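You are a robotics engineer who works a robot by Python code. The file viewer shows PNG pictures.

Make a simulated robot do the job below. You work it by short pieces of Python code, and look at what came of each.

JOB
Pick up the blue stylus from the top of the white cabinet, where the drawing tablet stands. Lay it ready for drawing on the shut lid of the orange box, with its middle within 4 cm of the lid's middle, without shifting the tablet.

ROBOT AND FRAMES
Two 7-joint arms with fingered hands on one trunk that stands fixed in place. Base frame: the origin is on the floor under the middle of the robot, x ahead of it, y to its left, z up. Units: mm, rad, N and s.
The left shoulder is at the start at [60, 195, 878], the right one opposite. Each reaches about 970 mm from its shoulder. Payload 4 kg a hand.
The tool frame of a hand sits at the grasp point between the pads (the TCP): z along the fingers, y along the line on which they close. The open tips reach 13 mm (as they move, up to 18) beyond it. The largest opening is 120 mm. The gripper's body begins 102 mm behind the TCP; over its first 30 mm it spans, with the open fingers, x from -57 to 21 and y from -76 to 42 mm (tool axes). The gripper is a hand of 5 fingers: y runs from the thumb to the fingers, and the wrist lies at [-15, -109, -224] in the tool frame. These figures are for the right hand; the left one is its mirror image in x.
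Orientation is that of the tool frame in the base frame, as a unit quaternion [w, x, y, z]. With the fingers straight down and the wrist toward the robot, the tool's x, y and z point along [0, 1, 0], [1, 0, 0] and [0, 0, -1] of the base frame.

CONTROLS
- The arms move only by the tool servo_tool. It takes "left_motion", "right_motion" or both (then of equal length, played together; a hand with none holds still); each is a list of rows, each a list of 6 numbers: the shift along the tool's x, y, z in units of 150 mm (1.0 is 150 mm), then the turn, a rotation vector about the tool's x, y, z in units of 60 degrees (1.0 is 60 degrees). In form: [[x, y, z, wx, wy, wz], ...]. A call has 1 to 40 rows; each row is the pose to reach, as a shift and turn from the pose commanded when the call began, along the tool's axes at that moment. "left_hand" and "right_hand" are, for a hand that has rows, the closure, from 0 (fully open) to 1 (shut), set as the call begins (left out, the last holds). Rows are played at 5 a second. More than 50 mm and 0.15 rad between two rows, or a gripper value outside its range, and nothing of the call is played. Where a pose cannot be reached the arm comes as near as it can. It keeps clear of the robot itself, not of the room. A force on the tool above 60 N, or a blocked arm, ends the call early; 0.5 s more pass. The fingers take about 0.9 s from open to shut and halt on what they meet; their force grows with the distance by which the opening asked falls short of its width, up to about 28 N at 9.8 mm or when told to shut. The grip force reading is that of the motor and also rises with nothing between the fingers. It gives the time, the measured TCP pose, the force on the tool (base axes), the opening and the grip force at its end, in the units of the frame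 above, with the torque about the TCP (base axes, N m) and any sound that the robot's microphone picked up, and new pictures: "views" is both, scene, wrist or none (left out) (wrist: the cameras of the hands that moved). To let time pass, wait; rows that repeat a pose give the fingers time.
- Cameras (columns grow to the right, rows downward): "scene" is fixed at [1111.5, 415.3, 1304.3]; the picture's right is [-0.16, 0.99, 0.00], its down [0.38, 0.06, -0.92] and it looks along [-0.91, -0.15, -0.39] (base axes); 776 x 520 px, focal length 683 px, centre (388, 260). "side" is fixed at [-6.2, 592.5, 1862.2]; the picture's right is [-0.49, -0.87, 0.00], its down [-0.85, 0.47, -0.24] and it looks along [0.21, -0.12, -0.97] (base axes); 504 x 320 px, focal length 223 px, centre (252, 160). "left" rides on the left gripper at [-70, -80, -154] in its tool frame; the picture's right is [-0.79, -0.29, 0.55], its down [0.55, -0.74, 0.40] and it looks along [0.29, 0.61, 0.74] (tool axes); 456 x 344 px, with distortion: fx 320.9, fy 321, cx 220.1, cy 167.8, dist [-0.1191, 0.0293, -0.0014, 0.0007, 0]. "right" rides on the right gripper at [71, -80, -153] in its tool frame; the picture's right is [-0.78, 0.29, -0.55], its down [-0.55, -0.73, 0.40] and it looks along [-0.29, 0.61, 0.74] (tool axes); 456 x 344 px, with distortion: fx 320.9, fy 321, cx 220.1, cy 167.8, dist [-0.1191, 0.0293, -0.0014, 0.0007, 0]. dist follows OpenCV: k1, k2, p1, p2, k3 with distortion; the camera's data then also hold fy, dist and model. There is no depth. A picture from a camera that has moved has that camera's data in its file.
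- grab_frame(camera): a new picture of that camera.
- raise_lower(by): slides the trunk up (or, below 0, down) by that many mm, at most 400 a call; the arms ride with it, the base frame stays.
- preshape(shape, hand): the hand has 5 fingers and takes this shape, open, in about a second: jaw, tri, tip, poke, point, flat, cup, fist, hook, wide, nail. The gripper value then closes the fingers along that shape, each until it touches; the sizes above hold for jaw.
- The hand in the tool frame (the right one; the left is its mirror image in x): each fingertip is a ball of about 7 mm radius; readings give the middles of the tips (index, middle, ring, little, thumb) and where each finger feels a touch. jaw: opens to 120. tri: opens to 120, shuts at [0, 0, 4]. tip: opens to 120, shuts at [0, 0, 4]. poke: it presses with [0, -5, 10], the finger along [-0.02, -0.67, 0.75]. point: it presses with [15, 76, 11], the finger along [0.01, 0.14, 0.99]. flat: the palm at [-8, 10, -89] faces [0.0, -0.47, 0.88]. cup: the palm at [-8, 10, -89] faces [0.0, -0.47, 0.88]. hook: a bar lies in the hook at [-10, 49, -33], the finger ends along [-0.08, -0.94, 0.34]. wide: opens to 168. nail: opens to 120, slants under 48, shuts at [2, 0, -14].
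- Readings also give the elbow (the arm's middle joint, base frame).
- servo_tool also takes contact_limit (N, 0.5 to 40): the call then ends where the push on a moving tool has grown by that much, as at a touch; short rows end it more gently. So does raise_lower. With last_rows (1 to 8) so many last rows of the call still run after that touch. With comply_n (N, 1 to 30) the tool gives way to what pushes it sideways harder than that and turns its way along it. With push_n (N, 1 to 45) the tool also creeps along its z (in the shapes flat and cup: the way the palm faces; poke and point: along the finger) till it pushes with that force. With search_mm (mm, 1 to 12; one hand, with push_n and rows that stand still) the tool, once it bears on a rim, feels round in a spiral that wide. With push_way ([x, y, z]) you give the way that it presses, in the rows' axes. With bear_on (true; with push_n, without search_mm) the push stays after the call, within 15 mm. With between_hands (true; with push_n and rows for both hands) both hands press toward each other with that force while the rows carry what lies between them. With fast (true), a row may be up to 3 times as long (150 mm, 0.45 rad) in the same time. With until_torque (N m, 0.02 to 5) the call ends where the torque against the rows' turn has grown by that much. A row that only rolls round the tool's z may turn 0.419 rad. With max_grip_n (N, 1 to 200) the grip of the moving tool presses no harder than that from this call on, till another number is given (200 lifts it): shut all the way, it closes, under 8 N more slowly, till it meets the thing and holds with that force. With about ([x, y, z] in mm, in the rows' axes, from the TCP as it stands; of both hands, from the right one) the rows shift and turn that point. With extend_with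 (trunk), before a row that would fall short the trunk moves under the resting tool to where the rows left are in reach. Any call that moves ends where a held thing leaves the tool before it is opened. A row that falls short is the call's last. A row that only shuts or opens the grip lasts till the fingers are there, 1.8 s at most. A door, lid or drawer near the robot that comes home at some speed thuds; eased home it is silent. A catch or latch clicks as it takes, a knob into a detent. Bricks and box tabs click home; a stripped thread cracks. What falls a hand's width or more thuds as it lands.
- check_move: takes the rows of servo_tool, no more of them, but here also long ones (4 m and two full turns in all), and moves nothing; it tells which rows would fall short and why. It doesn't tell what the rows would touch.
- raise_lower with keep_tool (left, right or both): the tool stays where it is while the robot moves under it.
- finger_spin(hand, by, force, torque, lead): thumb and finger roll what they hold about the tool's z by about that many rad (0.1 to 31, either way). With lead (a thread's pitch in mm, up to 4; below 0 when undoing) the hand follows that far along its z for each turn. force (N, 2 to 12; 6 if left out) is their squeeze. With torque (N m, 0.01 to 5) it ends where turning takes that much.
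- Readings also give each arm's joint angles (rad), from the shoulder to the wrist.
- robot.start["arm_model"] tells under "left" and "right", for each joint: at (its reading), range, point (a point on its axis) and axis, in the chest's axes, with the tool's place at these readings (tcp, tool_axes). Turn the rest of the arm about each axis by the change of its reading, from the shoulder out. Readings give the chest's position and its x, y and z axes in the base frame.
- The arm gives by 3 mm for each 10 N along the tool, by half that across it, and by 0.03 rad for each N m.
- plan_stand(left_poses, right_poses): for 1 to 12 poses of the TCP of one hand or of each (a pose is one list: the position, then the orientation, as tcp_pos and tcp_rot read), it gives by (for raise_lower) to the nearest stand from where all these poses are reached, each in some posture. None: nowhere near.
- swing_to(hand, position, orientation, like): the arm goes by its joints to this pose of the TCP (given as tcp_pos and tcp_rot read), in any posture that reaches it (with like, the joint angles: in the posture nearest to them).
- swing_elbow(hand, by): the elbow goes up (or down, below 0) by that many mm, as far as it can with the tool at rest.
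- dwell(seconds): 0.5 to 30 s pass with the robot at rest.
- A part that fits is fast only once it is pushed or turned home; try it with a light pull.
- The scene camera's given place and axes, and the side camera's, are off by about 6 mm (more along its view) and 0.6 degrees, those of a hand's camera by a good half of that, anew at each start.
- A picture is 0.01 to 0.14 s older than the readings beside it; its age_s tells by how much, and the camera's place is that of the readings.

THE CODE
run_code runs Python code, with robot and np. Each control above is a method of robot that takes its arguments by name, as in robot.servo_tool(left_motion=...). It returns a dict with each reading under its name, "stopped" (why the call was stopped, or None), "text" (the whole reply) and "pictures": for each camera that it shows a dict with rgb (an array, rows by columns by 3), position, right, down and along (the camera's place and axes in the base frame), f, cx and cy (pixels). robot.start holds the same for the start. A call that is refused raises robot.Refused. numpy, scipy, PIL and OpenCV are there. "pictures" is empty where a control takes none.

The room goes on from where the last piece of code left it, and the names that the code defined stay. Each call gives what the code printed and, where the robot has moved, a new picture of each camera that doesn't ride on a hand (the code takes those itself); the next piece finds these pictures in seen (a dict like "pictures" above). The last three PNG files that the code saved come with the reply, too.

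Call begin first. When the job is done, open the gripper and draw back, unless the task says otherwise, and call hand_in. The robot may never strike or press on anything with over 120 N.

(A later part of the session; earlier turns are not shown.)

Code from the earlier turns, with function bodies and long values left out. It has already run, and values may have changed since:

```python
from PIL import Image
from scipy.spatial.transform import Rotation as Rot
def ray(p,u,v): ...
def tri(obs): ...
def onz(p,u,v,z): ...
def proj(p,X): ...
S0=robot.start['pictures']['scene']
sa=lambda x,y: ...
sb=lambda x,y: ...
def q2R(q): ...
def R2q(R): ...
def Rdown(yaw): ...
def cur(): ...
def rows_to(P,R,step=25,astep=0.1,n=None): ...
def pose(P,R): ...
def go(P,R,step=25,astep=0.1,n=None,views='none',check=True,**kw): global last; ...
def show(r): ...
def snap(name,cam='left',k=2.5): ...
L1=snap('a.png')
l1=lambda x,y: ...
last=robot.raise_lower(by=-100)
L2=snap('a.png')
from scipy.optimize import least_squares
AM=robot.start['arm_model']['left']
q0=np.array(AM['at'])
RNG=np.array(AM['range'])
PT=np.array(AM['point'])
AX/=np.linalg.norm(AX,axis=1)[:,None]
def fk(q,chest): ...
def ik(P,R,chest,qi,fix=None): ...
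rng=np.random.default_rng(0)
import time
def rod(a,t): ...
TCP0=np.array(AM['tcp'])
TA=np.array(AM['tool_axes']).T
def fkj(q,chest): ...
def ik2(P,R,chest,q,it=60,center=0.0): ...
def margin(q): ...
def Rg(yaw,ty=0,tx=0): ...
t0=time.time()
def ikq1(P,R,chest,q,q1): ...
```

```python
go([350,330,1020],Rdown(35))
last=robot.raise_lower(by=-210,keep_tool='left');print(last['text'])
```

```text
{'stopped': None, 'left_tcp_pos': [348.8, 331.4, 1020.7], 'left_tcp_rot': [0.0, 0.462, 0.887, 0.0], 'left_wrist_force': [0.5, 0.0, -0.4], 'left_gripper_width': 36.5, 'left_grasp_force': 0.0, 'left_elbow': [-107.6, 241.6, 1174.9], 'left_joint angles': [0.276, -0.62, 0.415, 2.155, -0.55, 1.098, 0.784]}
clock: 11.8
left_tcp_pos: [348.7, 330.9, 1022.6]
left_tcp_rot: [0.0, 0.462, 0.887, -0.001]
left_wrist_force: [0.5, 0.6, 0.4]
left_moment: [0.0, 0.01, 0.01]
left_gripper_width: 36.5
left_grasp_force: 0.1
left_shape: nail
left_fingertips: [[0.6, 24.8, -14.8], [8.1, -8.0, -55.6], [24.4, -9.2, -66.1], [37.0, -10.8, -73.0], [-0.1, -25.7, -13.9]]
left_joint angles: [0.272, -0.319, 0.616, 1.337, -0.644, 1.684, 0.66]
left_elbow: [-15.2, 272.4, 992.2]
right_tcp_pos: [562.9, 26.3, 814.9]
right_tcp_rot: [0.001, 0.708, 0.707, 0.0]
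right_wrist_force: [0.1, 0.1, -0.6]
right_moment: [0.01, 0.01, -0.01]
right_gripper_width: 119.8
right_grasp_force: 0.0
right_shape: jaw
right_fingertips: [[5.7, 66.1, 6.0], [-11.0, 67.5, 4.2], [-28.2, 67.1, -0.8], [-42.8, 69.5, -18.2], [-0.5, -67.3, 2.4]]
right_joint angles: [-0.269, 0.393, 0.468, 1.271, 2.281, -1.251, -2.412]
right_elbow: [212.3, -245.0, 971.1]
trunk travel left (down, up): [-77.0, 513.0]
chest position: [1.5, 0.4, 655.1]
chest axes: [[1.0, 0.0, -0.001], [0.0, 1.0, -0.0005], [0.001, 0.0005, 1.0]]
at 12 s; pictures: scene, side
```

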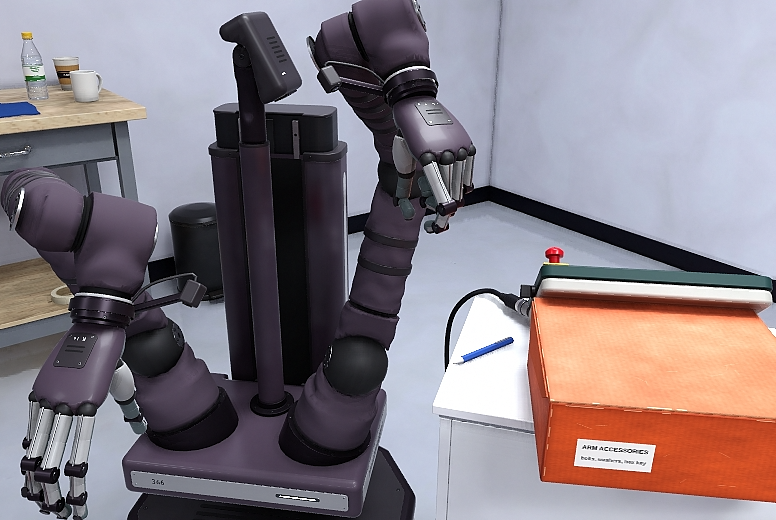

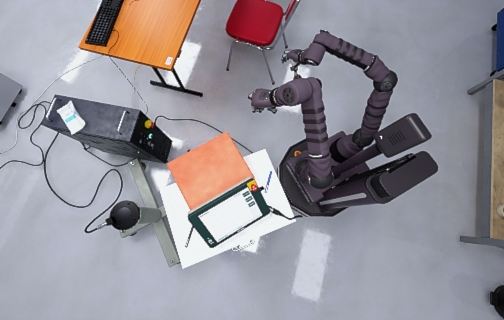

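```python
ch=np.array(last['chest position'])
P=np.array([330,380,1020.])
q,e=ikq1(P,Rdown(45),ch,[1.95,-0.91,0.44,1.05,0.68,1.84,-0.25],2.0);print(q.round(2),e,fkj(q,ch)[2].round())
try:
    last=robot.swing_to(hand='left',position=P.tolist(),orientation=R2q(Rdown(45)),like=[float(x) for x in q]);print(last['text'])
except robot.Refused as ex: print('refused',ex)
```

```text
[ 2.   -0.83  0.51  1.07  0.73  1.75 -0.21] 0.0494849388119648 [[  61.  138.  499.]
 [  61.  194.  656.]
 [  93.  153.  747.]
 [ 176.   90.  974.]
 [ 218.  129. 1078.]
 [ 243.  314. 1244.]
 [ 272.  344. 1188.]]
clock: 15.5
left_tcp_pos: [329.6, 379.9, 1020.7]
left_tcp_rot: [0.002, 0.384, 0.923, -0.003]
left_wrist_force: [0.2, 0.3, 0.6]
left_moment: [-0.02, 0.03, -0.02]
left_gripper_width: 36.5
left_grasp_force: 0.0
left_shape: nail
left_fingertips: [[0.6, 24.8, -14.8], [8.1, -8.0, -55.6], [24.4, -9.2, -66.1], [37.0, -10.8, -73.0], [-0.1, -25.7, -13.9]]
left_joint angles: [1.806, -0.763, 0.614, 1.096, 0.503, 1.669, -0.099]
left_elbow: [132.4, 92.4, 986.3]
right_tcp_pos: [562.1, 26.3, 813.8]
right_tcp_rot: [0.001, 0.708, 0.707, 0.0]
right_wrist_force: [-0.1, -0.5, -1.0]
right_moment: [0.01, 0.0, 0.02]
right_gripper_width: 119.8
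right_grasp_force: 0.1
right_shape: jaw
right_fingertips: [[5.7, 66.1, 6.0], [-11.0, 67.5, 4.2], [-28.2, 67.1, -0.8], [-42.8, 69.5, -18.2], [-0.5, -67.3, 2.4]]
right_joint angles: [-0.269, 0.393, 0.468, 1.272, 2.281, -1.251, -2.41]
right_elbow: [217.4, -244.7, 967.8]
trunk travel left (down, up): [-77.0, 513.0]
chest position: [0.4, -0.4, 655.1]
chest axes: [[1.0, 0.0, -0.0014], [0.0, 1.0, -0.0002], [0.0014, 0.0002, 1.0]]
at 15 s; pictures: scene, side
```

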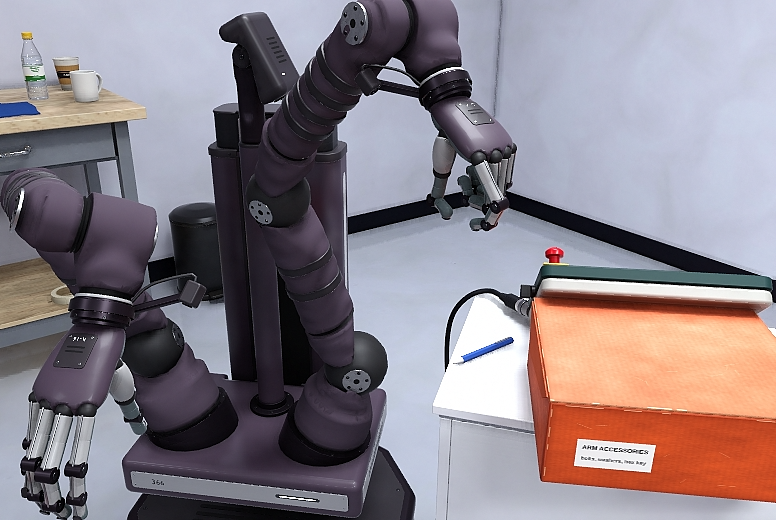

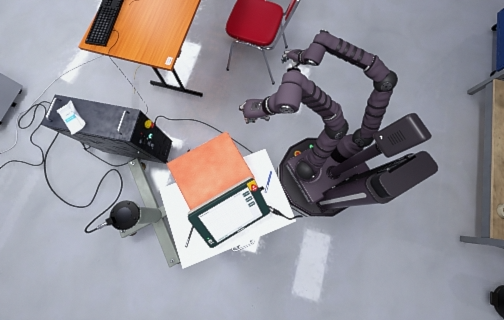

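```python
def rows_path(wps,step=25,astep=0.1):
    p0,R0=cur();rows=[];pp,Rp=p0,R0
    for P,R in wps:
        P=np.array(P,float);w=Rot.from_matrix(Rp.T@R).as_rotvec()
        n=max(1,int(np.ceil(max(np.linalg.norm(P-pp)/step,np.linalg.norm(w)/astep))))
        for k in range(1,n+1):
            Pk=pp+(P-pp)*k/n;Rk=Rp@Rot.from_rotvec(w*k/n).as_matrix()
            rows.append([float(x) for x in np.r_[R0.T@(Pk-p0)/150,Rot.from_matrix(R0.T@Rk).as_rotvec()/(np.pi/3)]])
        pp,Rp=P,R
    return rows
for wps in [[([130,360,900],Rg(45))],[([130,360,900],Rg(45)),([114,400,780],Rg(45,5)),([114,412,712],Rg(45,5))],[([130,400,900],Rg(45)),([114,412,712],Rg(45,0))]]:
    print(robot.check_move(left_motion=rows_path(wps))['text'])
```

```text
every row is in reach
left fingertips at the last pose, as now bent (base frame): [[148.0, 378.0, 913.0], [119.0, 360.0, 955.0], [106.0, 370.0, 965.0], [96.0, 378.0, 973.0], [112.0, 342.0, 913.0]]
every row is in reach
left fingertips at the last pose, as now bent (base frame): [[132.0, 430.0, 726.0], [106.0, 410.0, 768.0], [94.0, 419.0, 780.0], [85.0, 427.0, 788.0], [96.0, 394.0, 726.0]]
every row is in reach
left fingertips at the last pose, as now bent (base frame): [[131.0, 431.0, 726.0], [103.0, 413.0, 768.0], [90.0, 423.0, 778.0], [80.0, 431.0, 785.0], [96.0, 395.0, 726.0]]
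at 15 s; pictures: scene, side
```

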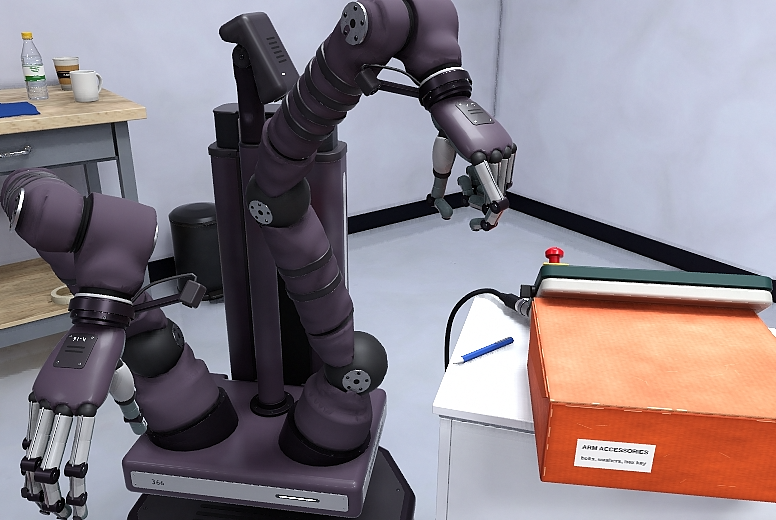

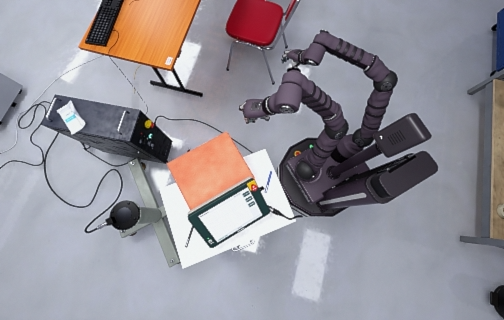

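```python
go([100,370,900],Rg(60))
L3=snap('a.png')
```

```text
{'stopped': None, 'left_tcp_pos': [98.6, 369.2, 899.7], 'left_tcp_rot': [-0.001, 0.257, 0.966, 0.002], 'left_wrist_force': [0.6, -0.1, 0.2], 'left_gripper_width': 36.5, 'left_grasp_force': 0.1, 'left_elbow': [79.3, -21.6, 933.7], 'left_joint angles': [1.625, -1.112, 0.072, 1.824, 0.363, 1.487, -0.421]}
at 18 s; pictures: scene, side, a.png
```

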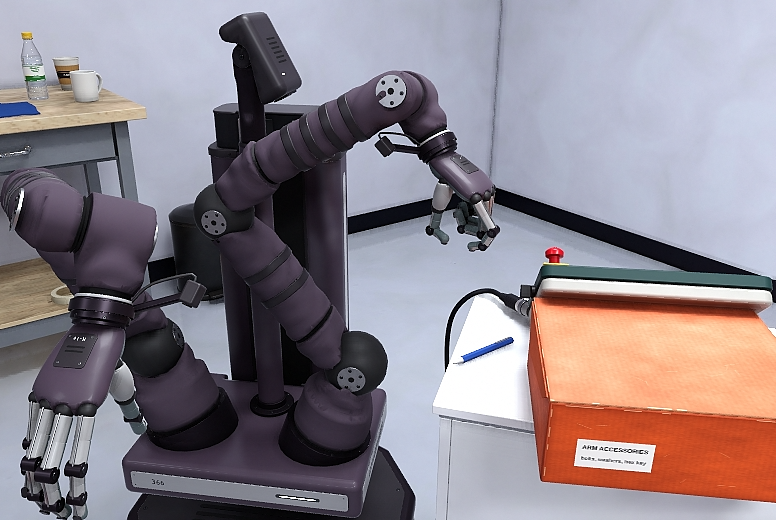

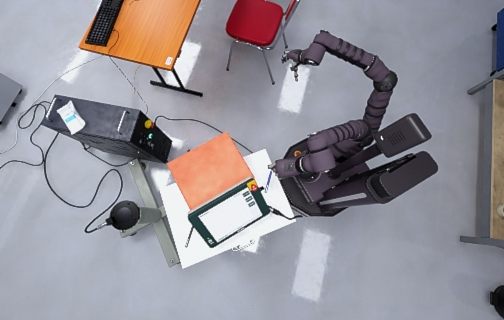

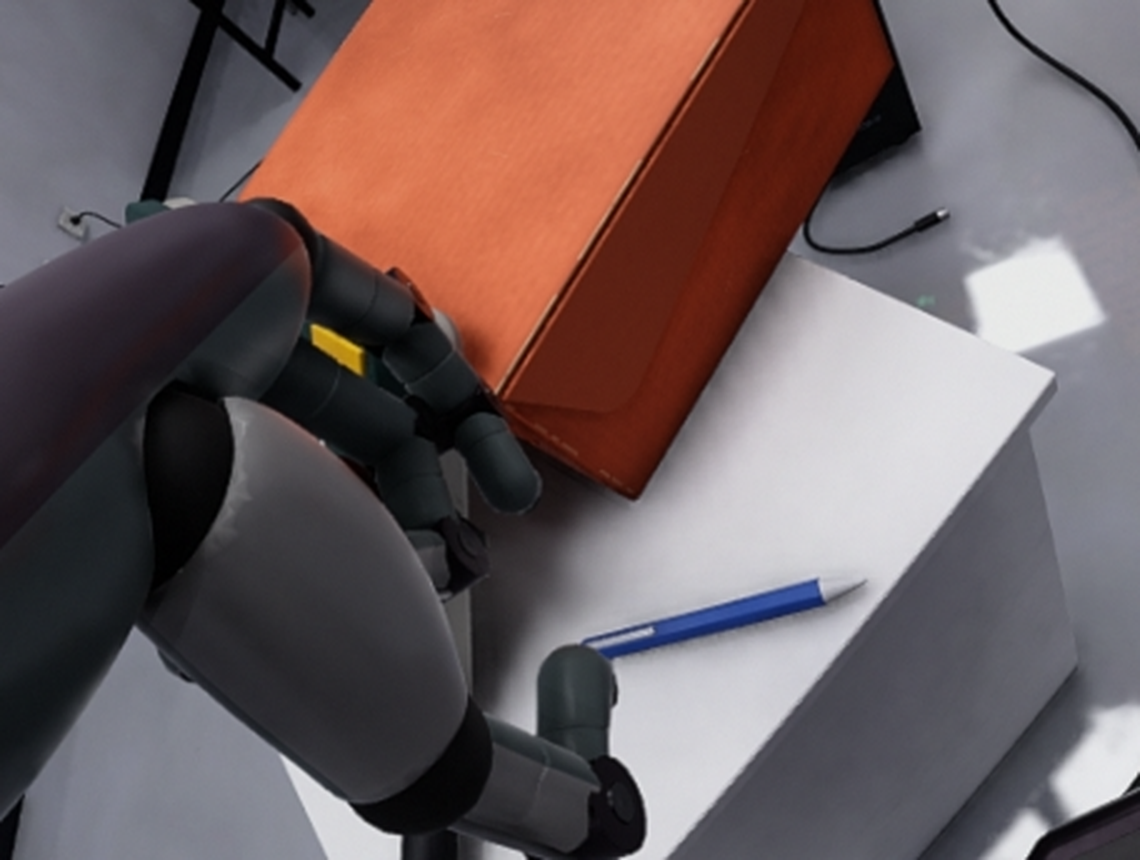

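```python
l3=lambda x,y:(L3,x/2.5-0.3,y/2.5-0.3)
for n,a,b,c in [('tip',(213,573),(822,700),(867,580)),('blue start',(252,558),(790,716),(822,591)),('cab corner front',(132,740),(924,509),(1054,373)),('box bot near front',(567,1043),(751,265),(893,65)),('box bot near rear',(510,580),(624,666),(636,500))]:
    print(n,tri([sa(*a),l1(*b),l3(*c)]),tri([l1(*b),l3(*c)]))
go([70,385,900],Rg(95))
L4=snap('a.png')
```

```text
tip (array([153. , 371.6, 725.4]), [4.4, 2.2, 2.9]) (array([154.6, 384.3, 693.1]), [0.6, 0.6])
blue start (array([139.9, 385.6, 725.8]), [3.4, 1.7, 2.5]) (array([140.3, 397.6, 697.2]), [0.8, 0.8])
cab corner front (array([264.9, 349.8, 718.4]), [3.9, 1.8, 2.9]) (array([271.9, 357. , 698. ]), [0.5, 0.5])
box bot near front (array([409.6, 498.2, 721. ]), [1.7, 3.4, 3.7]) (array([433.6, 520.1, 688.7]), [1.5, 1.5])
box bot near rear (array([133.5, 489.9, 723. ]), [4.4, 2.4, 3.2]) (array([133.1, 501.6, 708.6]), [1.6, 1.6])
{'stopped': None, 'left_tcp_pos': [71.1, 386.2, 900.4], 'left_tcp_rot': [0.0, -0.044, 0.999, 0.001], 'left_wrist_force': [0.2, -0.3, 0.6], 'left_gripper_width': 36.5, 'left_grasp_force': 0.1, 'left_elbow': [176.2, -2.7, 924.3], 'left_joint angles': [1.953, -1.124, 0.093, 1.848, 0.283, 1.426, -0.086]}
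at 20 s; pictures: scene, side, a.png
```

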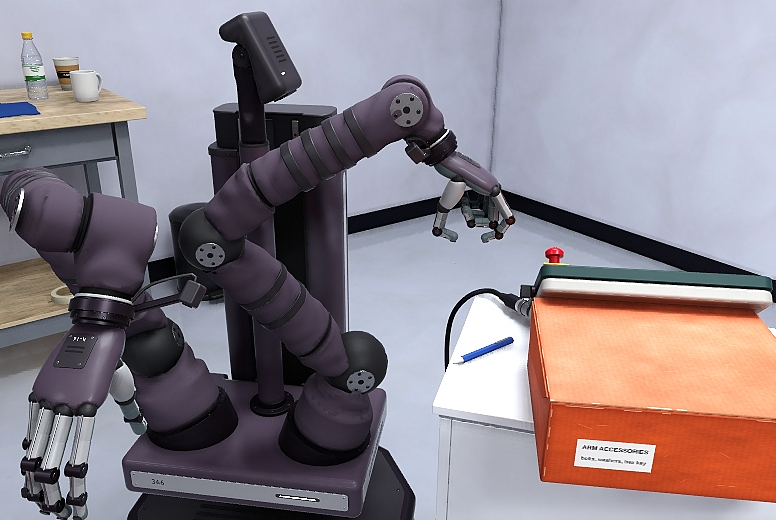

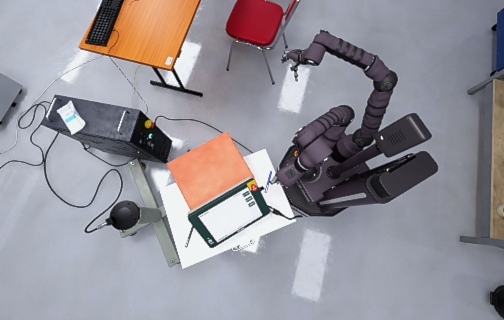

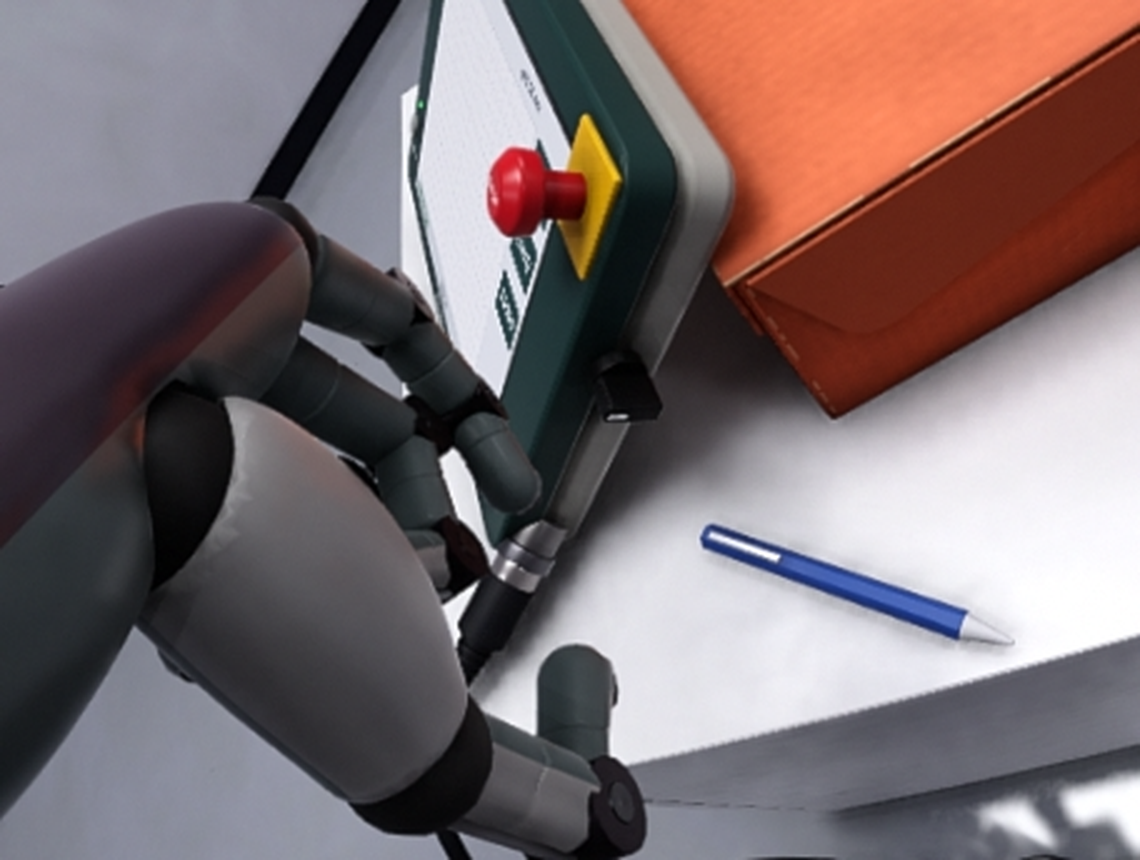

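```python
def cpx(p,x,y): return (p,x/2.5-0.3,y/2.5-0.3)
OB={'tip':[sa(213,573),cpx(L1,822,700),cpx(L2,815,696),cpx(L3,867,580),cpx(L4,1015,642)],
'blue':[sa(252,558),cpx(L1,790,716),cpx(L2,781,713),cpx(L3,822,591),cpx(L4,963,624),sb(920,428)],
'end':[sa(452,477),cpx(L4,703,536),sb(877,578)],
'cab':[sa(132,740),cpx(L1,924,509),cpx(L2,919,501),cpx(L3,1054,373),sb(875,272)],
'btnf':[sa(603,722),cpx(L1,675,158),cpx(L2,661,143),sb(605,150)],
'bbnf':[sa(567,1043),cpx(L1,751,265),cpx(L2,742,261),cpx(L3,893,65)],
'bbnr':[sa(510,580),cpx(L1,624,666),cpx(L3,636,500),cpx(L4,836,418)],
'btnr':[sa(533,310),cpx(L1,508,634),cpx(L2,497,625),cpx(L3,497,399),cpx(L4,725,287)],
'btff':[cpx(L1,338,198),cpx(L2,326,189),sb(187,375)],
'key':[sa(485,283),cpx(L4,632,412),sb(865,545)],
'estop':[sa(618,115),cpx(L4,500,192),sb(797,545)]}
def adj(p,c):
    B=np.column_stack([p['right'],p['down'],p['along']]);B2=B@Rot.from_rotvec(c[3:]).as_matrix()
    o=dict(p);o['position']=np.array(p['position'])+B@c[:3];o['right'],o['down'],o['along']=B2.T;return o
def kind(p): return 0 if 'dist' in p else (1 if p['f']>500 else 2)
FT=[]  # fingertips seen by the hand camera (picture, base point, px)
p4,R4=cur()
for t,px in [([0.6,24.8,-14.8],(513,484)),([-0.1,-25.7,-13.9],(575,678))]:
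    print(proj(L4,p4+R4@np.array(t))*2.5+.75,px)
def bundle(OB,extra=None):
    names=list(OB);X0=np.array([tri(OB[n])[0] for n in names])
    def f(x):
        C=x[:18].reshape(3,6);X=x[18:].reshape(-1,3);r=[]
        for n,Xi in zip(names,X):
            for p,u,v in OB[n]: r+=list((proj(adj(p,C[kind(p)]),Xi)-[u,v])/0.8)
        r+=list(C[0]/[2,2,2,.004,.004,.004])+list(C[1]/[4,4,6,.007,.007,.007])+list(C[2]/[4,4,6,.007,.007,.007])
        if extra: r+=extra(C,dict(zip(names,X)))
        return np.array(r)
    s=least_squares(f,np.r_[np.zeros(18),X0.ravel()],x_scale=np.r_[[1,1,1,.002,.002,.002]*3,np.ones(X0.size)],loss='soft_l1')
    return s.x[:18].reshape(3,6),dict(zip(names,s.x[18:].reshape(-1,3))),s
C,XP,s=bundle(OB)
print(C.round(4),np.sqrt(np.mean(s.fun**2)))
for n in XP: print(n,XP[n].round(1))
```

```text
[503.38361786 497.03197582] (513, 484)
[574.02863925 698.02981297] (575, 678)
[[ 4.2700e-01  7.1740e-01 -5.4380e-01 -5.5000e-03 -3.2000e-03  0.0000e+00]
 [-1.0800e+00  1.5046e+00 -9.4770e-01 -2.0000e-04  7.3000e-03  8.0000e-04]
 [ 1.7025e+00  7.4100e-02 -5.8469e+00  7.0000e-04  4.9000e-03  1.0000e-03]] 0.85722619918069
tip [150.6 374.8 720.4]
blue [137.1 388.6 720.5]
end [ 53.  471.3 719.2]
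cab [263.  352.4 714.2]
btnf [408.8 501.9 836.6]
bbnf [407.  502.  715.4]
bbnr [130.3 495.1 716.8]
btnr [128.5 492.6 837.2]
btff [397.4 822.6 840.2]
key [ 74.2 478.1 823.2]
estop [ 83.4 522.4 903.3]
at 20 s; pictures: none, as the robot has not moved
```

```python
FTobs=[(L4,p4+R4@np.array([0.6,24.8,-14.8]),(510,483)),(L4,p4+R4@np.array([-0.1,-25.7,-13.9]),(575,680))]
def extra(C,X):
    r=[]
    for p,P,(u,v) in FTobs: r+=list((proj(adj(p,C[0]),P)-[u/2.5-.3,v/2.5-.3])/1.2)
    return r
C,XP,s=bundle(OB,extra)
print(C.round(4),np.sqrt(np.mean(s.fun**2)))
for n in XP: print(n,XP[n].round(1))
def gopath(wps,step=25,astep=0.1,**kw):
    global last
    rows=rows_path(wps,step,astep)
    t=robot.check_move(left_motion=rows)['text']
    if not t.startswith('every row'):
        print('CHECK:',t);return None
    last=robot.servo_tool(left_motion=rows,**kw);show(last);return last
RG=Rg(45,8)
gopath([([125,385,880],RG),([124,394,780],RG)],step=20,left_hand=0.76)
print(last['left_fingertips'])
L5=snap('a.png');p5,R5=cur();f5=np.array(last['left_fingertips'])
S=snap('s.png','scene',1)
Image.fromarray(S['rgb'][150:420,380:650]).resize((1080,1080),Image.LANCZOS).save('s.png')
```

```text
[[-2.5540e-01  2.4000e+00 -1.3762e+00 -3.3000e-03 -2.1000e-03 -2.1000e-03]
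 [-4.6200e-01  9.9450e-01 -5.2580e-01 -3.0000e-04  6.1000e-03  2.0000e-04]
 [ 1.8907e+00  9.9300e-02 -5.8332e+00  7.0000e-04  5.5000e-03  6.0000e-04]] 0.8427318573559623
tip [150.1 374.1 720.8]
blue [136.5 388.  720.9]
end [ 52.8 470.4 719.7]
cab [262.4 351.9 714.5]
btnf [408.2 501.6 837.2]
bbnf [406.6 501.7 716.1]
bbnr [129.9 494.3 717.3]
btnr [127.5 492.  837.5]
btff [396.3 821.7 841.2]
key [ 73.7 477.1 823.5]
estop [ 82.5 521.6 903.6]
{'stopped': None, 'left_tcp_pos': [124.8, 394.4, 778.4], 'left_tcp_rot': [-0.066, 0.38, 0.922, 0.027], 'left_wrist_force': [-0.5, 0.0, 0.2], 'left_gripper_width': 29.3, 'left_grasp_force': 0.0, 'left_elbow': [49.5, -44.1, 918.7], 'left_joint angles': [1.51, -1.194, 0.182, 2.22, 0.38, 1.152, -0.663]}
[[0.4, 21.6, -13.6], [8.1, -8.0, -55.6], [23.8, -9.8, -64.9], [37.0, -10.8, -73.0], [0.7, -22.2, -14.1]]
at 24 s; pictures: scene, side, a.png, s.png
```

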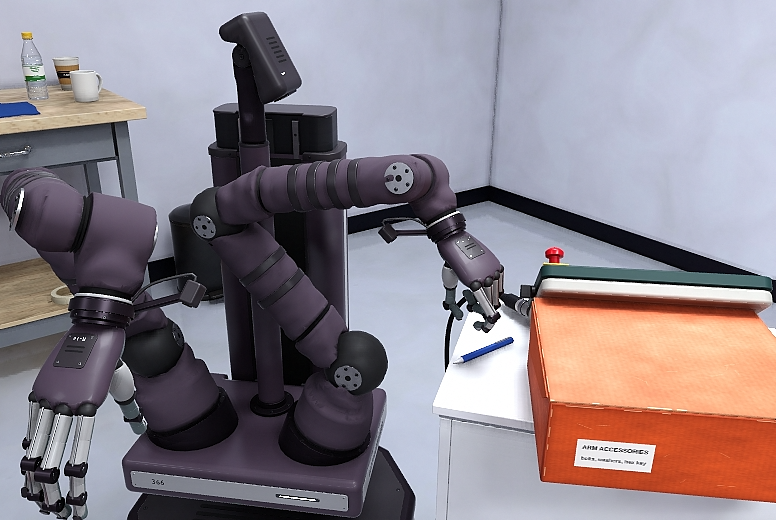

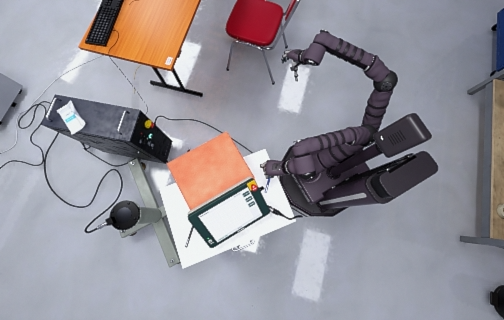

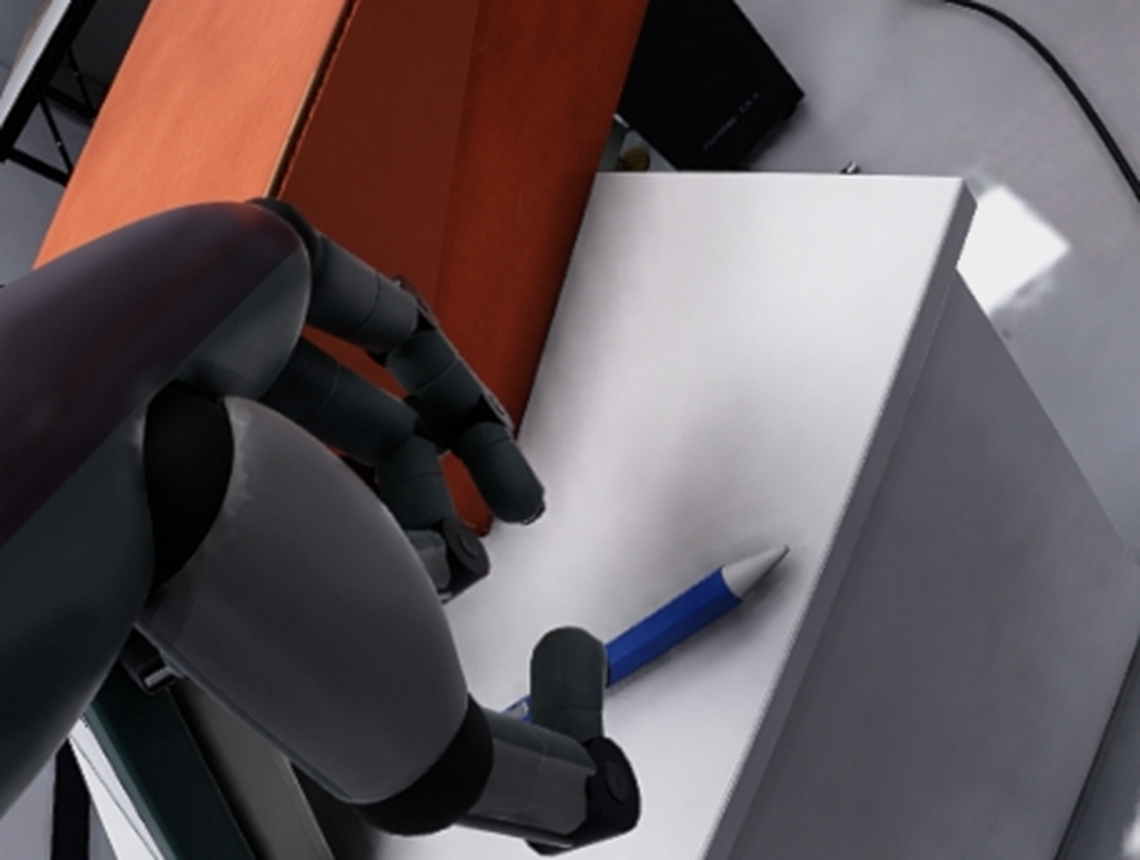

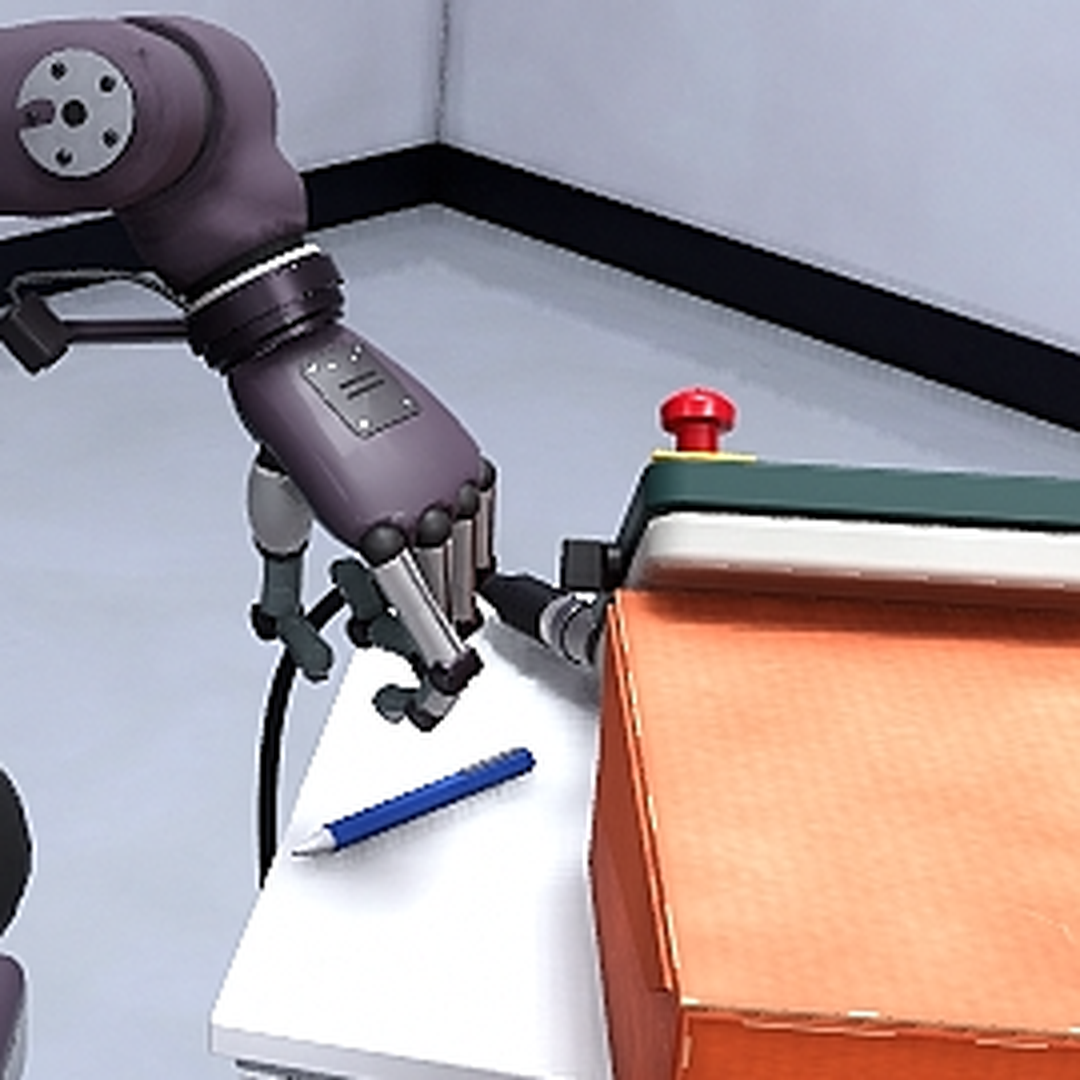

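```python
OB['tip'].append(cpx(L5,789,548));OB['blue'].append(cpx(L5,730,588));OB['cab'].append(cpx(L5,962,178));OB['bbnr'].append(cpx(L5,487,535))
FTobs+=[(L5,p5+R5@f5[0],(514,494)),(L5,p5+R5@f5[4],(567,662))]
FTs=[(p5+R5@f5[0],(380+392/4-.4,150+704/4-.4)),(p5+R5@f5[4],(380+315/4-.4,150+660/4-.4))]
def extra(C,X):
    r=[]
    for p,P,(u,v) in FTobs: r+=list((proj(adj(p,C[0]),P)-[u/2.5-.3,v/2.5-.3])/1.2)
    for P,uv in FTs: r+=list((proj(adj(S0,C[1]),P)-uv)/1.0)
    return r
C,XP,s=bundle(OB,extra)
print(C.round(4),np.sqrt(np.mean(s.fun**2)),np.round(extra(C,XP),1))
for n in XP: print(n,XP[n].round(1))
u=XP['tip']-XP['end'];u[2]=0;Ls=np.linalg.norm(u);u/=Ls;mid=(XP['tip']+XP['end'])/2
print('len',Ls,'mid',mid,'yaw',np.degrees(np.arctan2(u[1],u[0]))+90)
G=mid+9*u;G[2]=721.5   # where the middle between the tip centres should be
tm=np.array([0.7,-0.3,-14.])
PG=G-RG@tm;print('TCP at grasp',PG)
gopath([(PG-RG[:,2]*25,RG)],step=10,contact_limit=4)
L6=snap('a.png');p6,R6=cur();f6=np.array(last['left_fingertips'])
S=snap('s.png','scene',1)
Image.fromarray(S['rgb'][220:400,410:590]).resize((1080,1080),Image.LANCZOS).save('s.png')
```

```text
[[ 1.0905e+00  2.4949e+00 -1.5052e+00 -2.8000e-03 -6.3000e-03 -1.8000e-03]
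 [ 4.2010e-01  3.8150e-01  6.9327e+00  1.1000e-03  5.7000e-03  5.0000e-04]
 [ 2.0972e+00 -1.8160e-01 -4.4324e+00  1.3000e-03  6.4000e-03  2.0000e-04]] 0.8774733900795388 [-2.   0.2 -0.7  0.3  1.2  0.2  1.6  0.8  0.2 -0.4  1.  -0. ]
tip [149.9 373.6 724.3]
blue [136.  387.4 724.5]
end [ 53.6 468.9 723.4]
cab [261.7 351.5 718.6]
btnf [406.3 500.2 839.6]
bbnf [404.3 500.3 719.3]
bbnr [129.6 492.7 721.4]
btnr [127.6 490.3 839.8]
btff [394.6 819.1 844.4]
key [ 74.5 475.4 826. ]
estop [ 83.4 519.7 905. ]
len 135.5433124369693 mid [101.73755824 421.25593213 723.84531087] yaw 45.289813588856745
TCP at grasp [107.45817423 416.02396033 707.53882587]
{'stopped': None, 'left_tcp_pos': [110.0, 413.5, 734.5], 'left_tcp_rot': [-0.065, 0.385, 0.92, 0.027], 'left_wrist_force': [0.1, -0.1, -0.5], 'left_gripper_width': 29.3, 'left_grasp_force': 0.0, 'left_elbow': [58.8, -34.8, 927.2], 'left_joint angles': [1.55, -1.152, 0.134, 2.327, 0.431, 1.04, -0.808]}
at 26 s; pictures: scene, side, a.png, s.png
```

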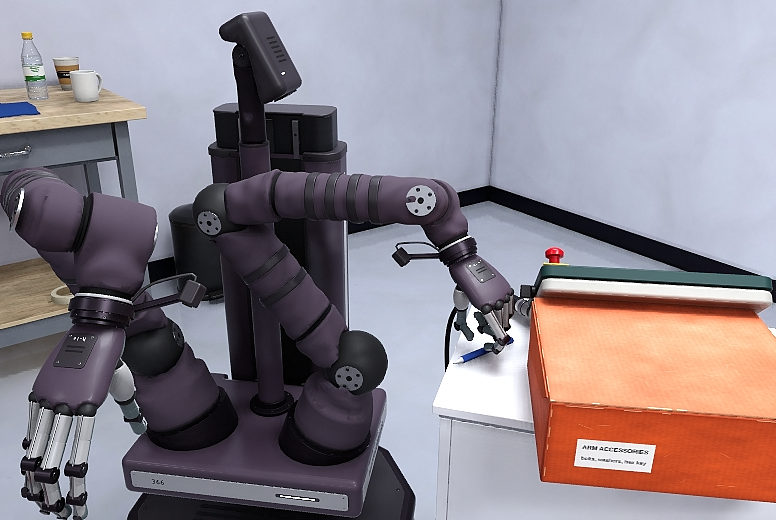

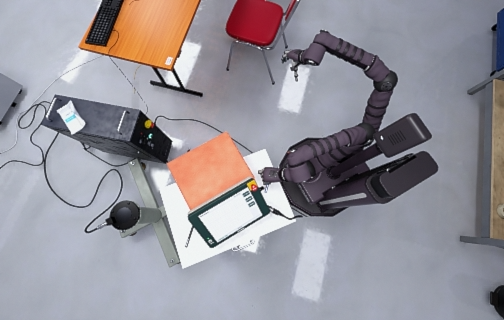

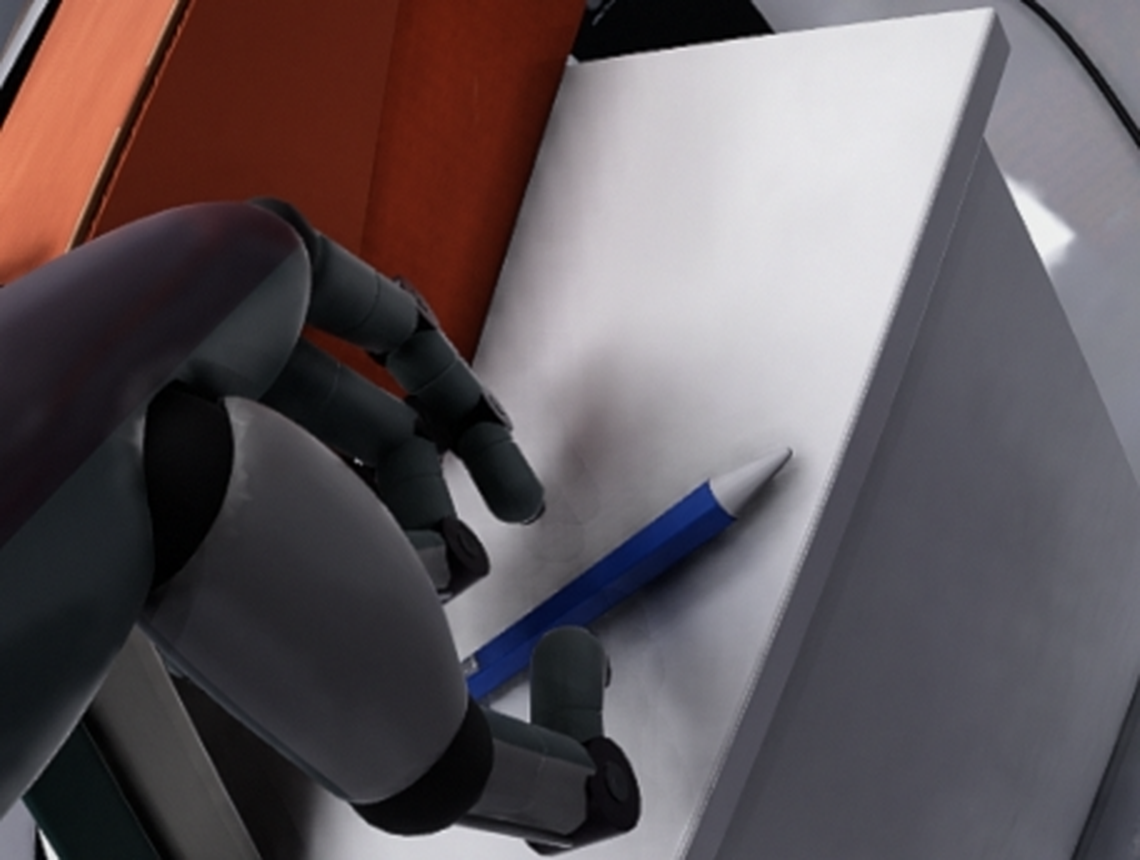

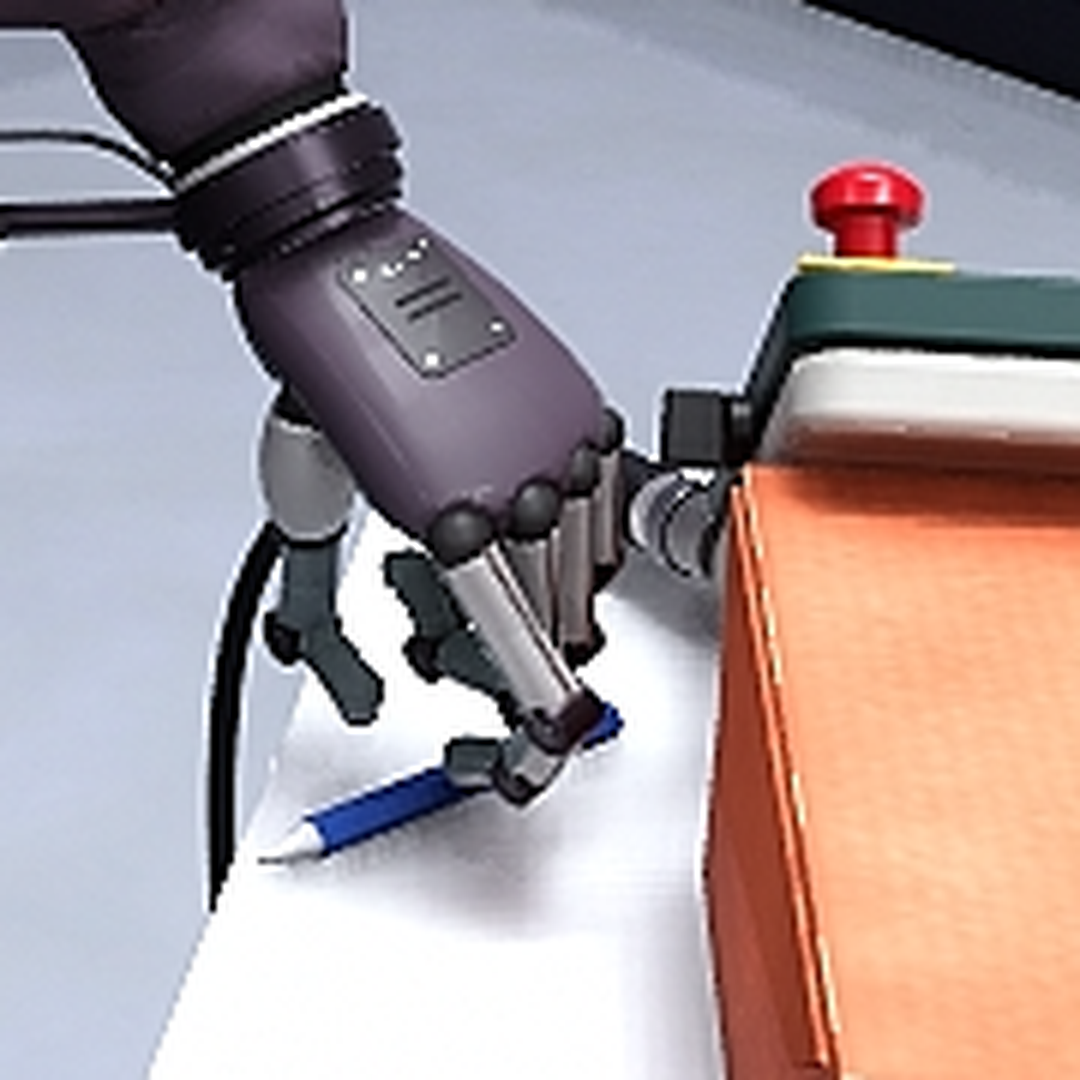

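```python
OB['tip'].append(cpx(L6,792,451));OB['blue'].append(cpx(L6,721,500));OB['cab'].append(cpx(L6,992,9))
C,XP,s=bundle(OB,extra)
for n in ['tip','blue','end','cab']: print(n,XP[n].round(1),(R6.T@(XP[n]-p6)).round(1))
A6=adj(L6,C[0]);zz=XP['blue'][2]
for px in [(792,451),(721,500),(600,591),(485,677)]:
    X=onz(A6,px[0]/2.5-.3,px[1]/2.5-.3,zz);print(X,(R6.T@(X-p6)).round(1))
```

```text
tip [149.5 374.1 723.4] [-56.8   0.5   3.1]
blue [135.7 387.8 724.1] [-37.4   0.2   5.2]
end [ 53.1 469.3 723.1] [77.3 -1.3 22.5]
cab [262.  351.8 718.3] [-151.4   64.9   -5.1]
[148.7 373.9 724.1] [-56.3  -0.2   2.5]
[135.4 388.1 724.1] [-37.    0.3   5.3]
[108.1 414.4 724.1] [ 0.5 -0.7 10.6]
[ 77.2 443.6 724.1] [42.6 -2.2 16.5]
at 26 s; pictures: none, as the robot has not moved
```

```python
rows=[[0,-0.3/150,d/150,0,0,0] for d in [5,10,14,17,19,21,23,25,27,29,31]]
last=robot.servo_tool(left_motion=rows,contact_limit=3);print(last['text'])
L7=snap('a.png');p7,R7=cur()
S=snap('s.png','scene',1)
Image.fromarray(S['rgb'][220:400,410:590]).resize((1080,1080),Image.LANCZOS).save('s.png')
```

```text
clock: 28.4
left_tcp_pos: [107.2, 414.7, 714.1]
left_tcp_rot: [-0.065, 0.385, 0.92, 0.028]
left_wrist_force: [0.4, 1.0, 3.1]
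left_moment: [-0.01, -0.05, -0.05]
left_gripper_width: 28.9
left_grasp_force: 0.0
left_shape: nail
left_fingertips: [[-0.9, 21.3, -14.2], [8.1, -8.0, -55.6], [23.8, -9.8, -64.9], [37.0, -10.8, -73.0], [-0.8, -21.3, -14.2]]
left_touch: [[-3.6, 17.6, -5.6], -, -, -, -]
left_joint angles: [1.536, -1.15, 0.131, 2.381, 0.433, 0.984, -0.826]
left_elbow: [52.3, -32.0, 929.4]
right_tcp_pos: [562.0, 26.1, 813.7]
right_tcp_rot: [0.001, 0.708, 0.707, 0.0]
right_wrist_force: [0.4, 0.6, 0.4]
right_moment: [0.03, 0.03, -0.04]
right_gripper_width: 119.8
right_grasp_force: 0.1
right_shape: jaw
right_fingertips: [[5.7, 66.1, 6.0], [-11.0, 67.5, 4.2], [-28.2, 67.1, -0.8], [-42.8, 69.5, -18.2], [-0.5, -67.3, 2.4]]
right_joint angles: [-0.267, 0.393, 0.468, 1.274, 2.281, -1.248, -2.41]
right_elbow: [217.8, -247.7, 970.7]
left joints allow a turn about the tool's z of: [0.0, -3.84]
trunk travel left (down, up): [-77.0, 513.0]
chest position: [0.6, 0.3, 654.9]
chest axes: [[1.0, 0.0, -0.0008], [0.0, 1.0, 0.0001], [0.0008, -0.0001, 1.0]]
stopped in row 8 (left hand): the force on the tool changed by as much as was asked; the commanded pose now lies on the row's line, as far along as the tool got
at 28 s; pictures: scene, side, a.png, s.png
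```

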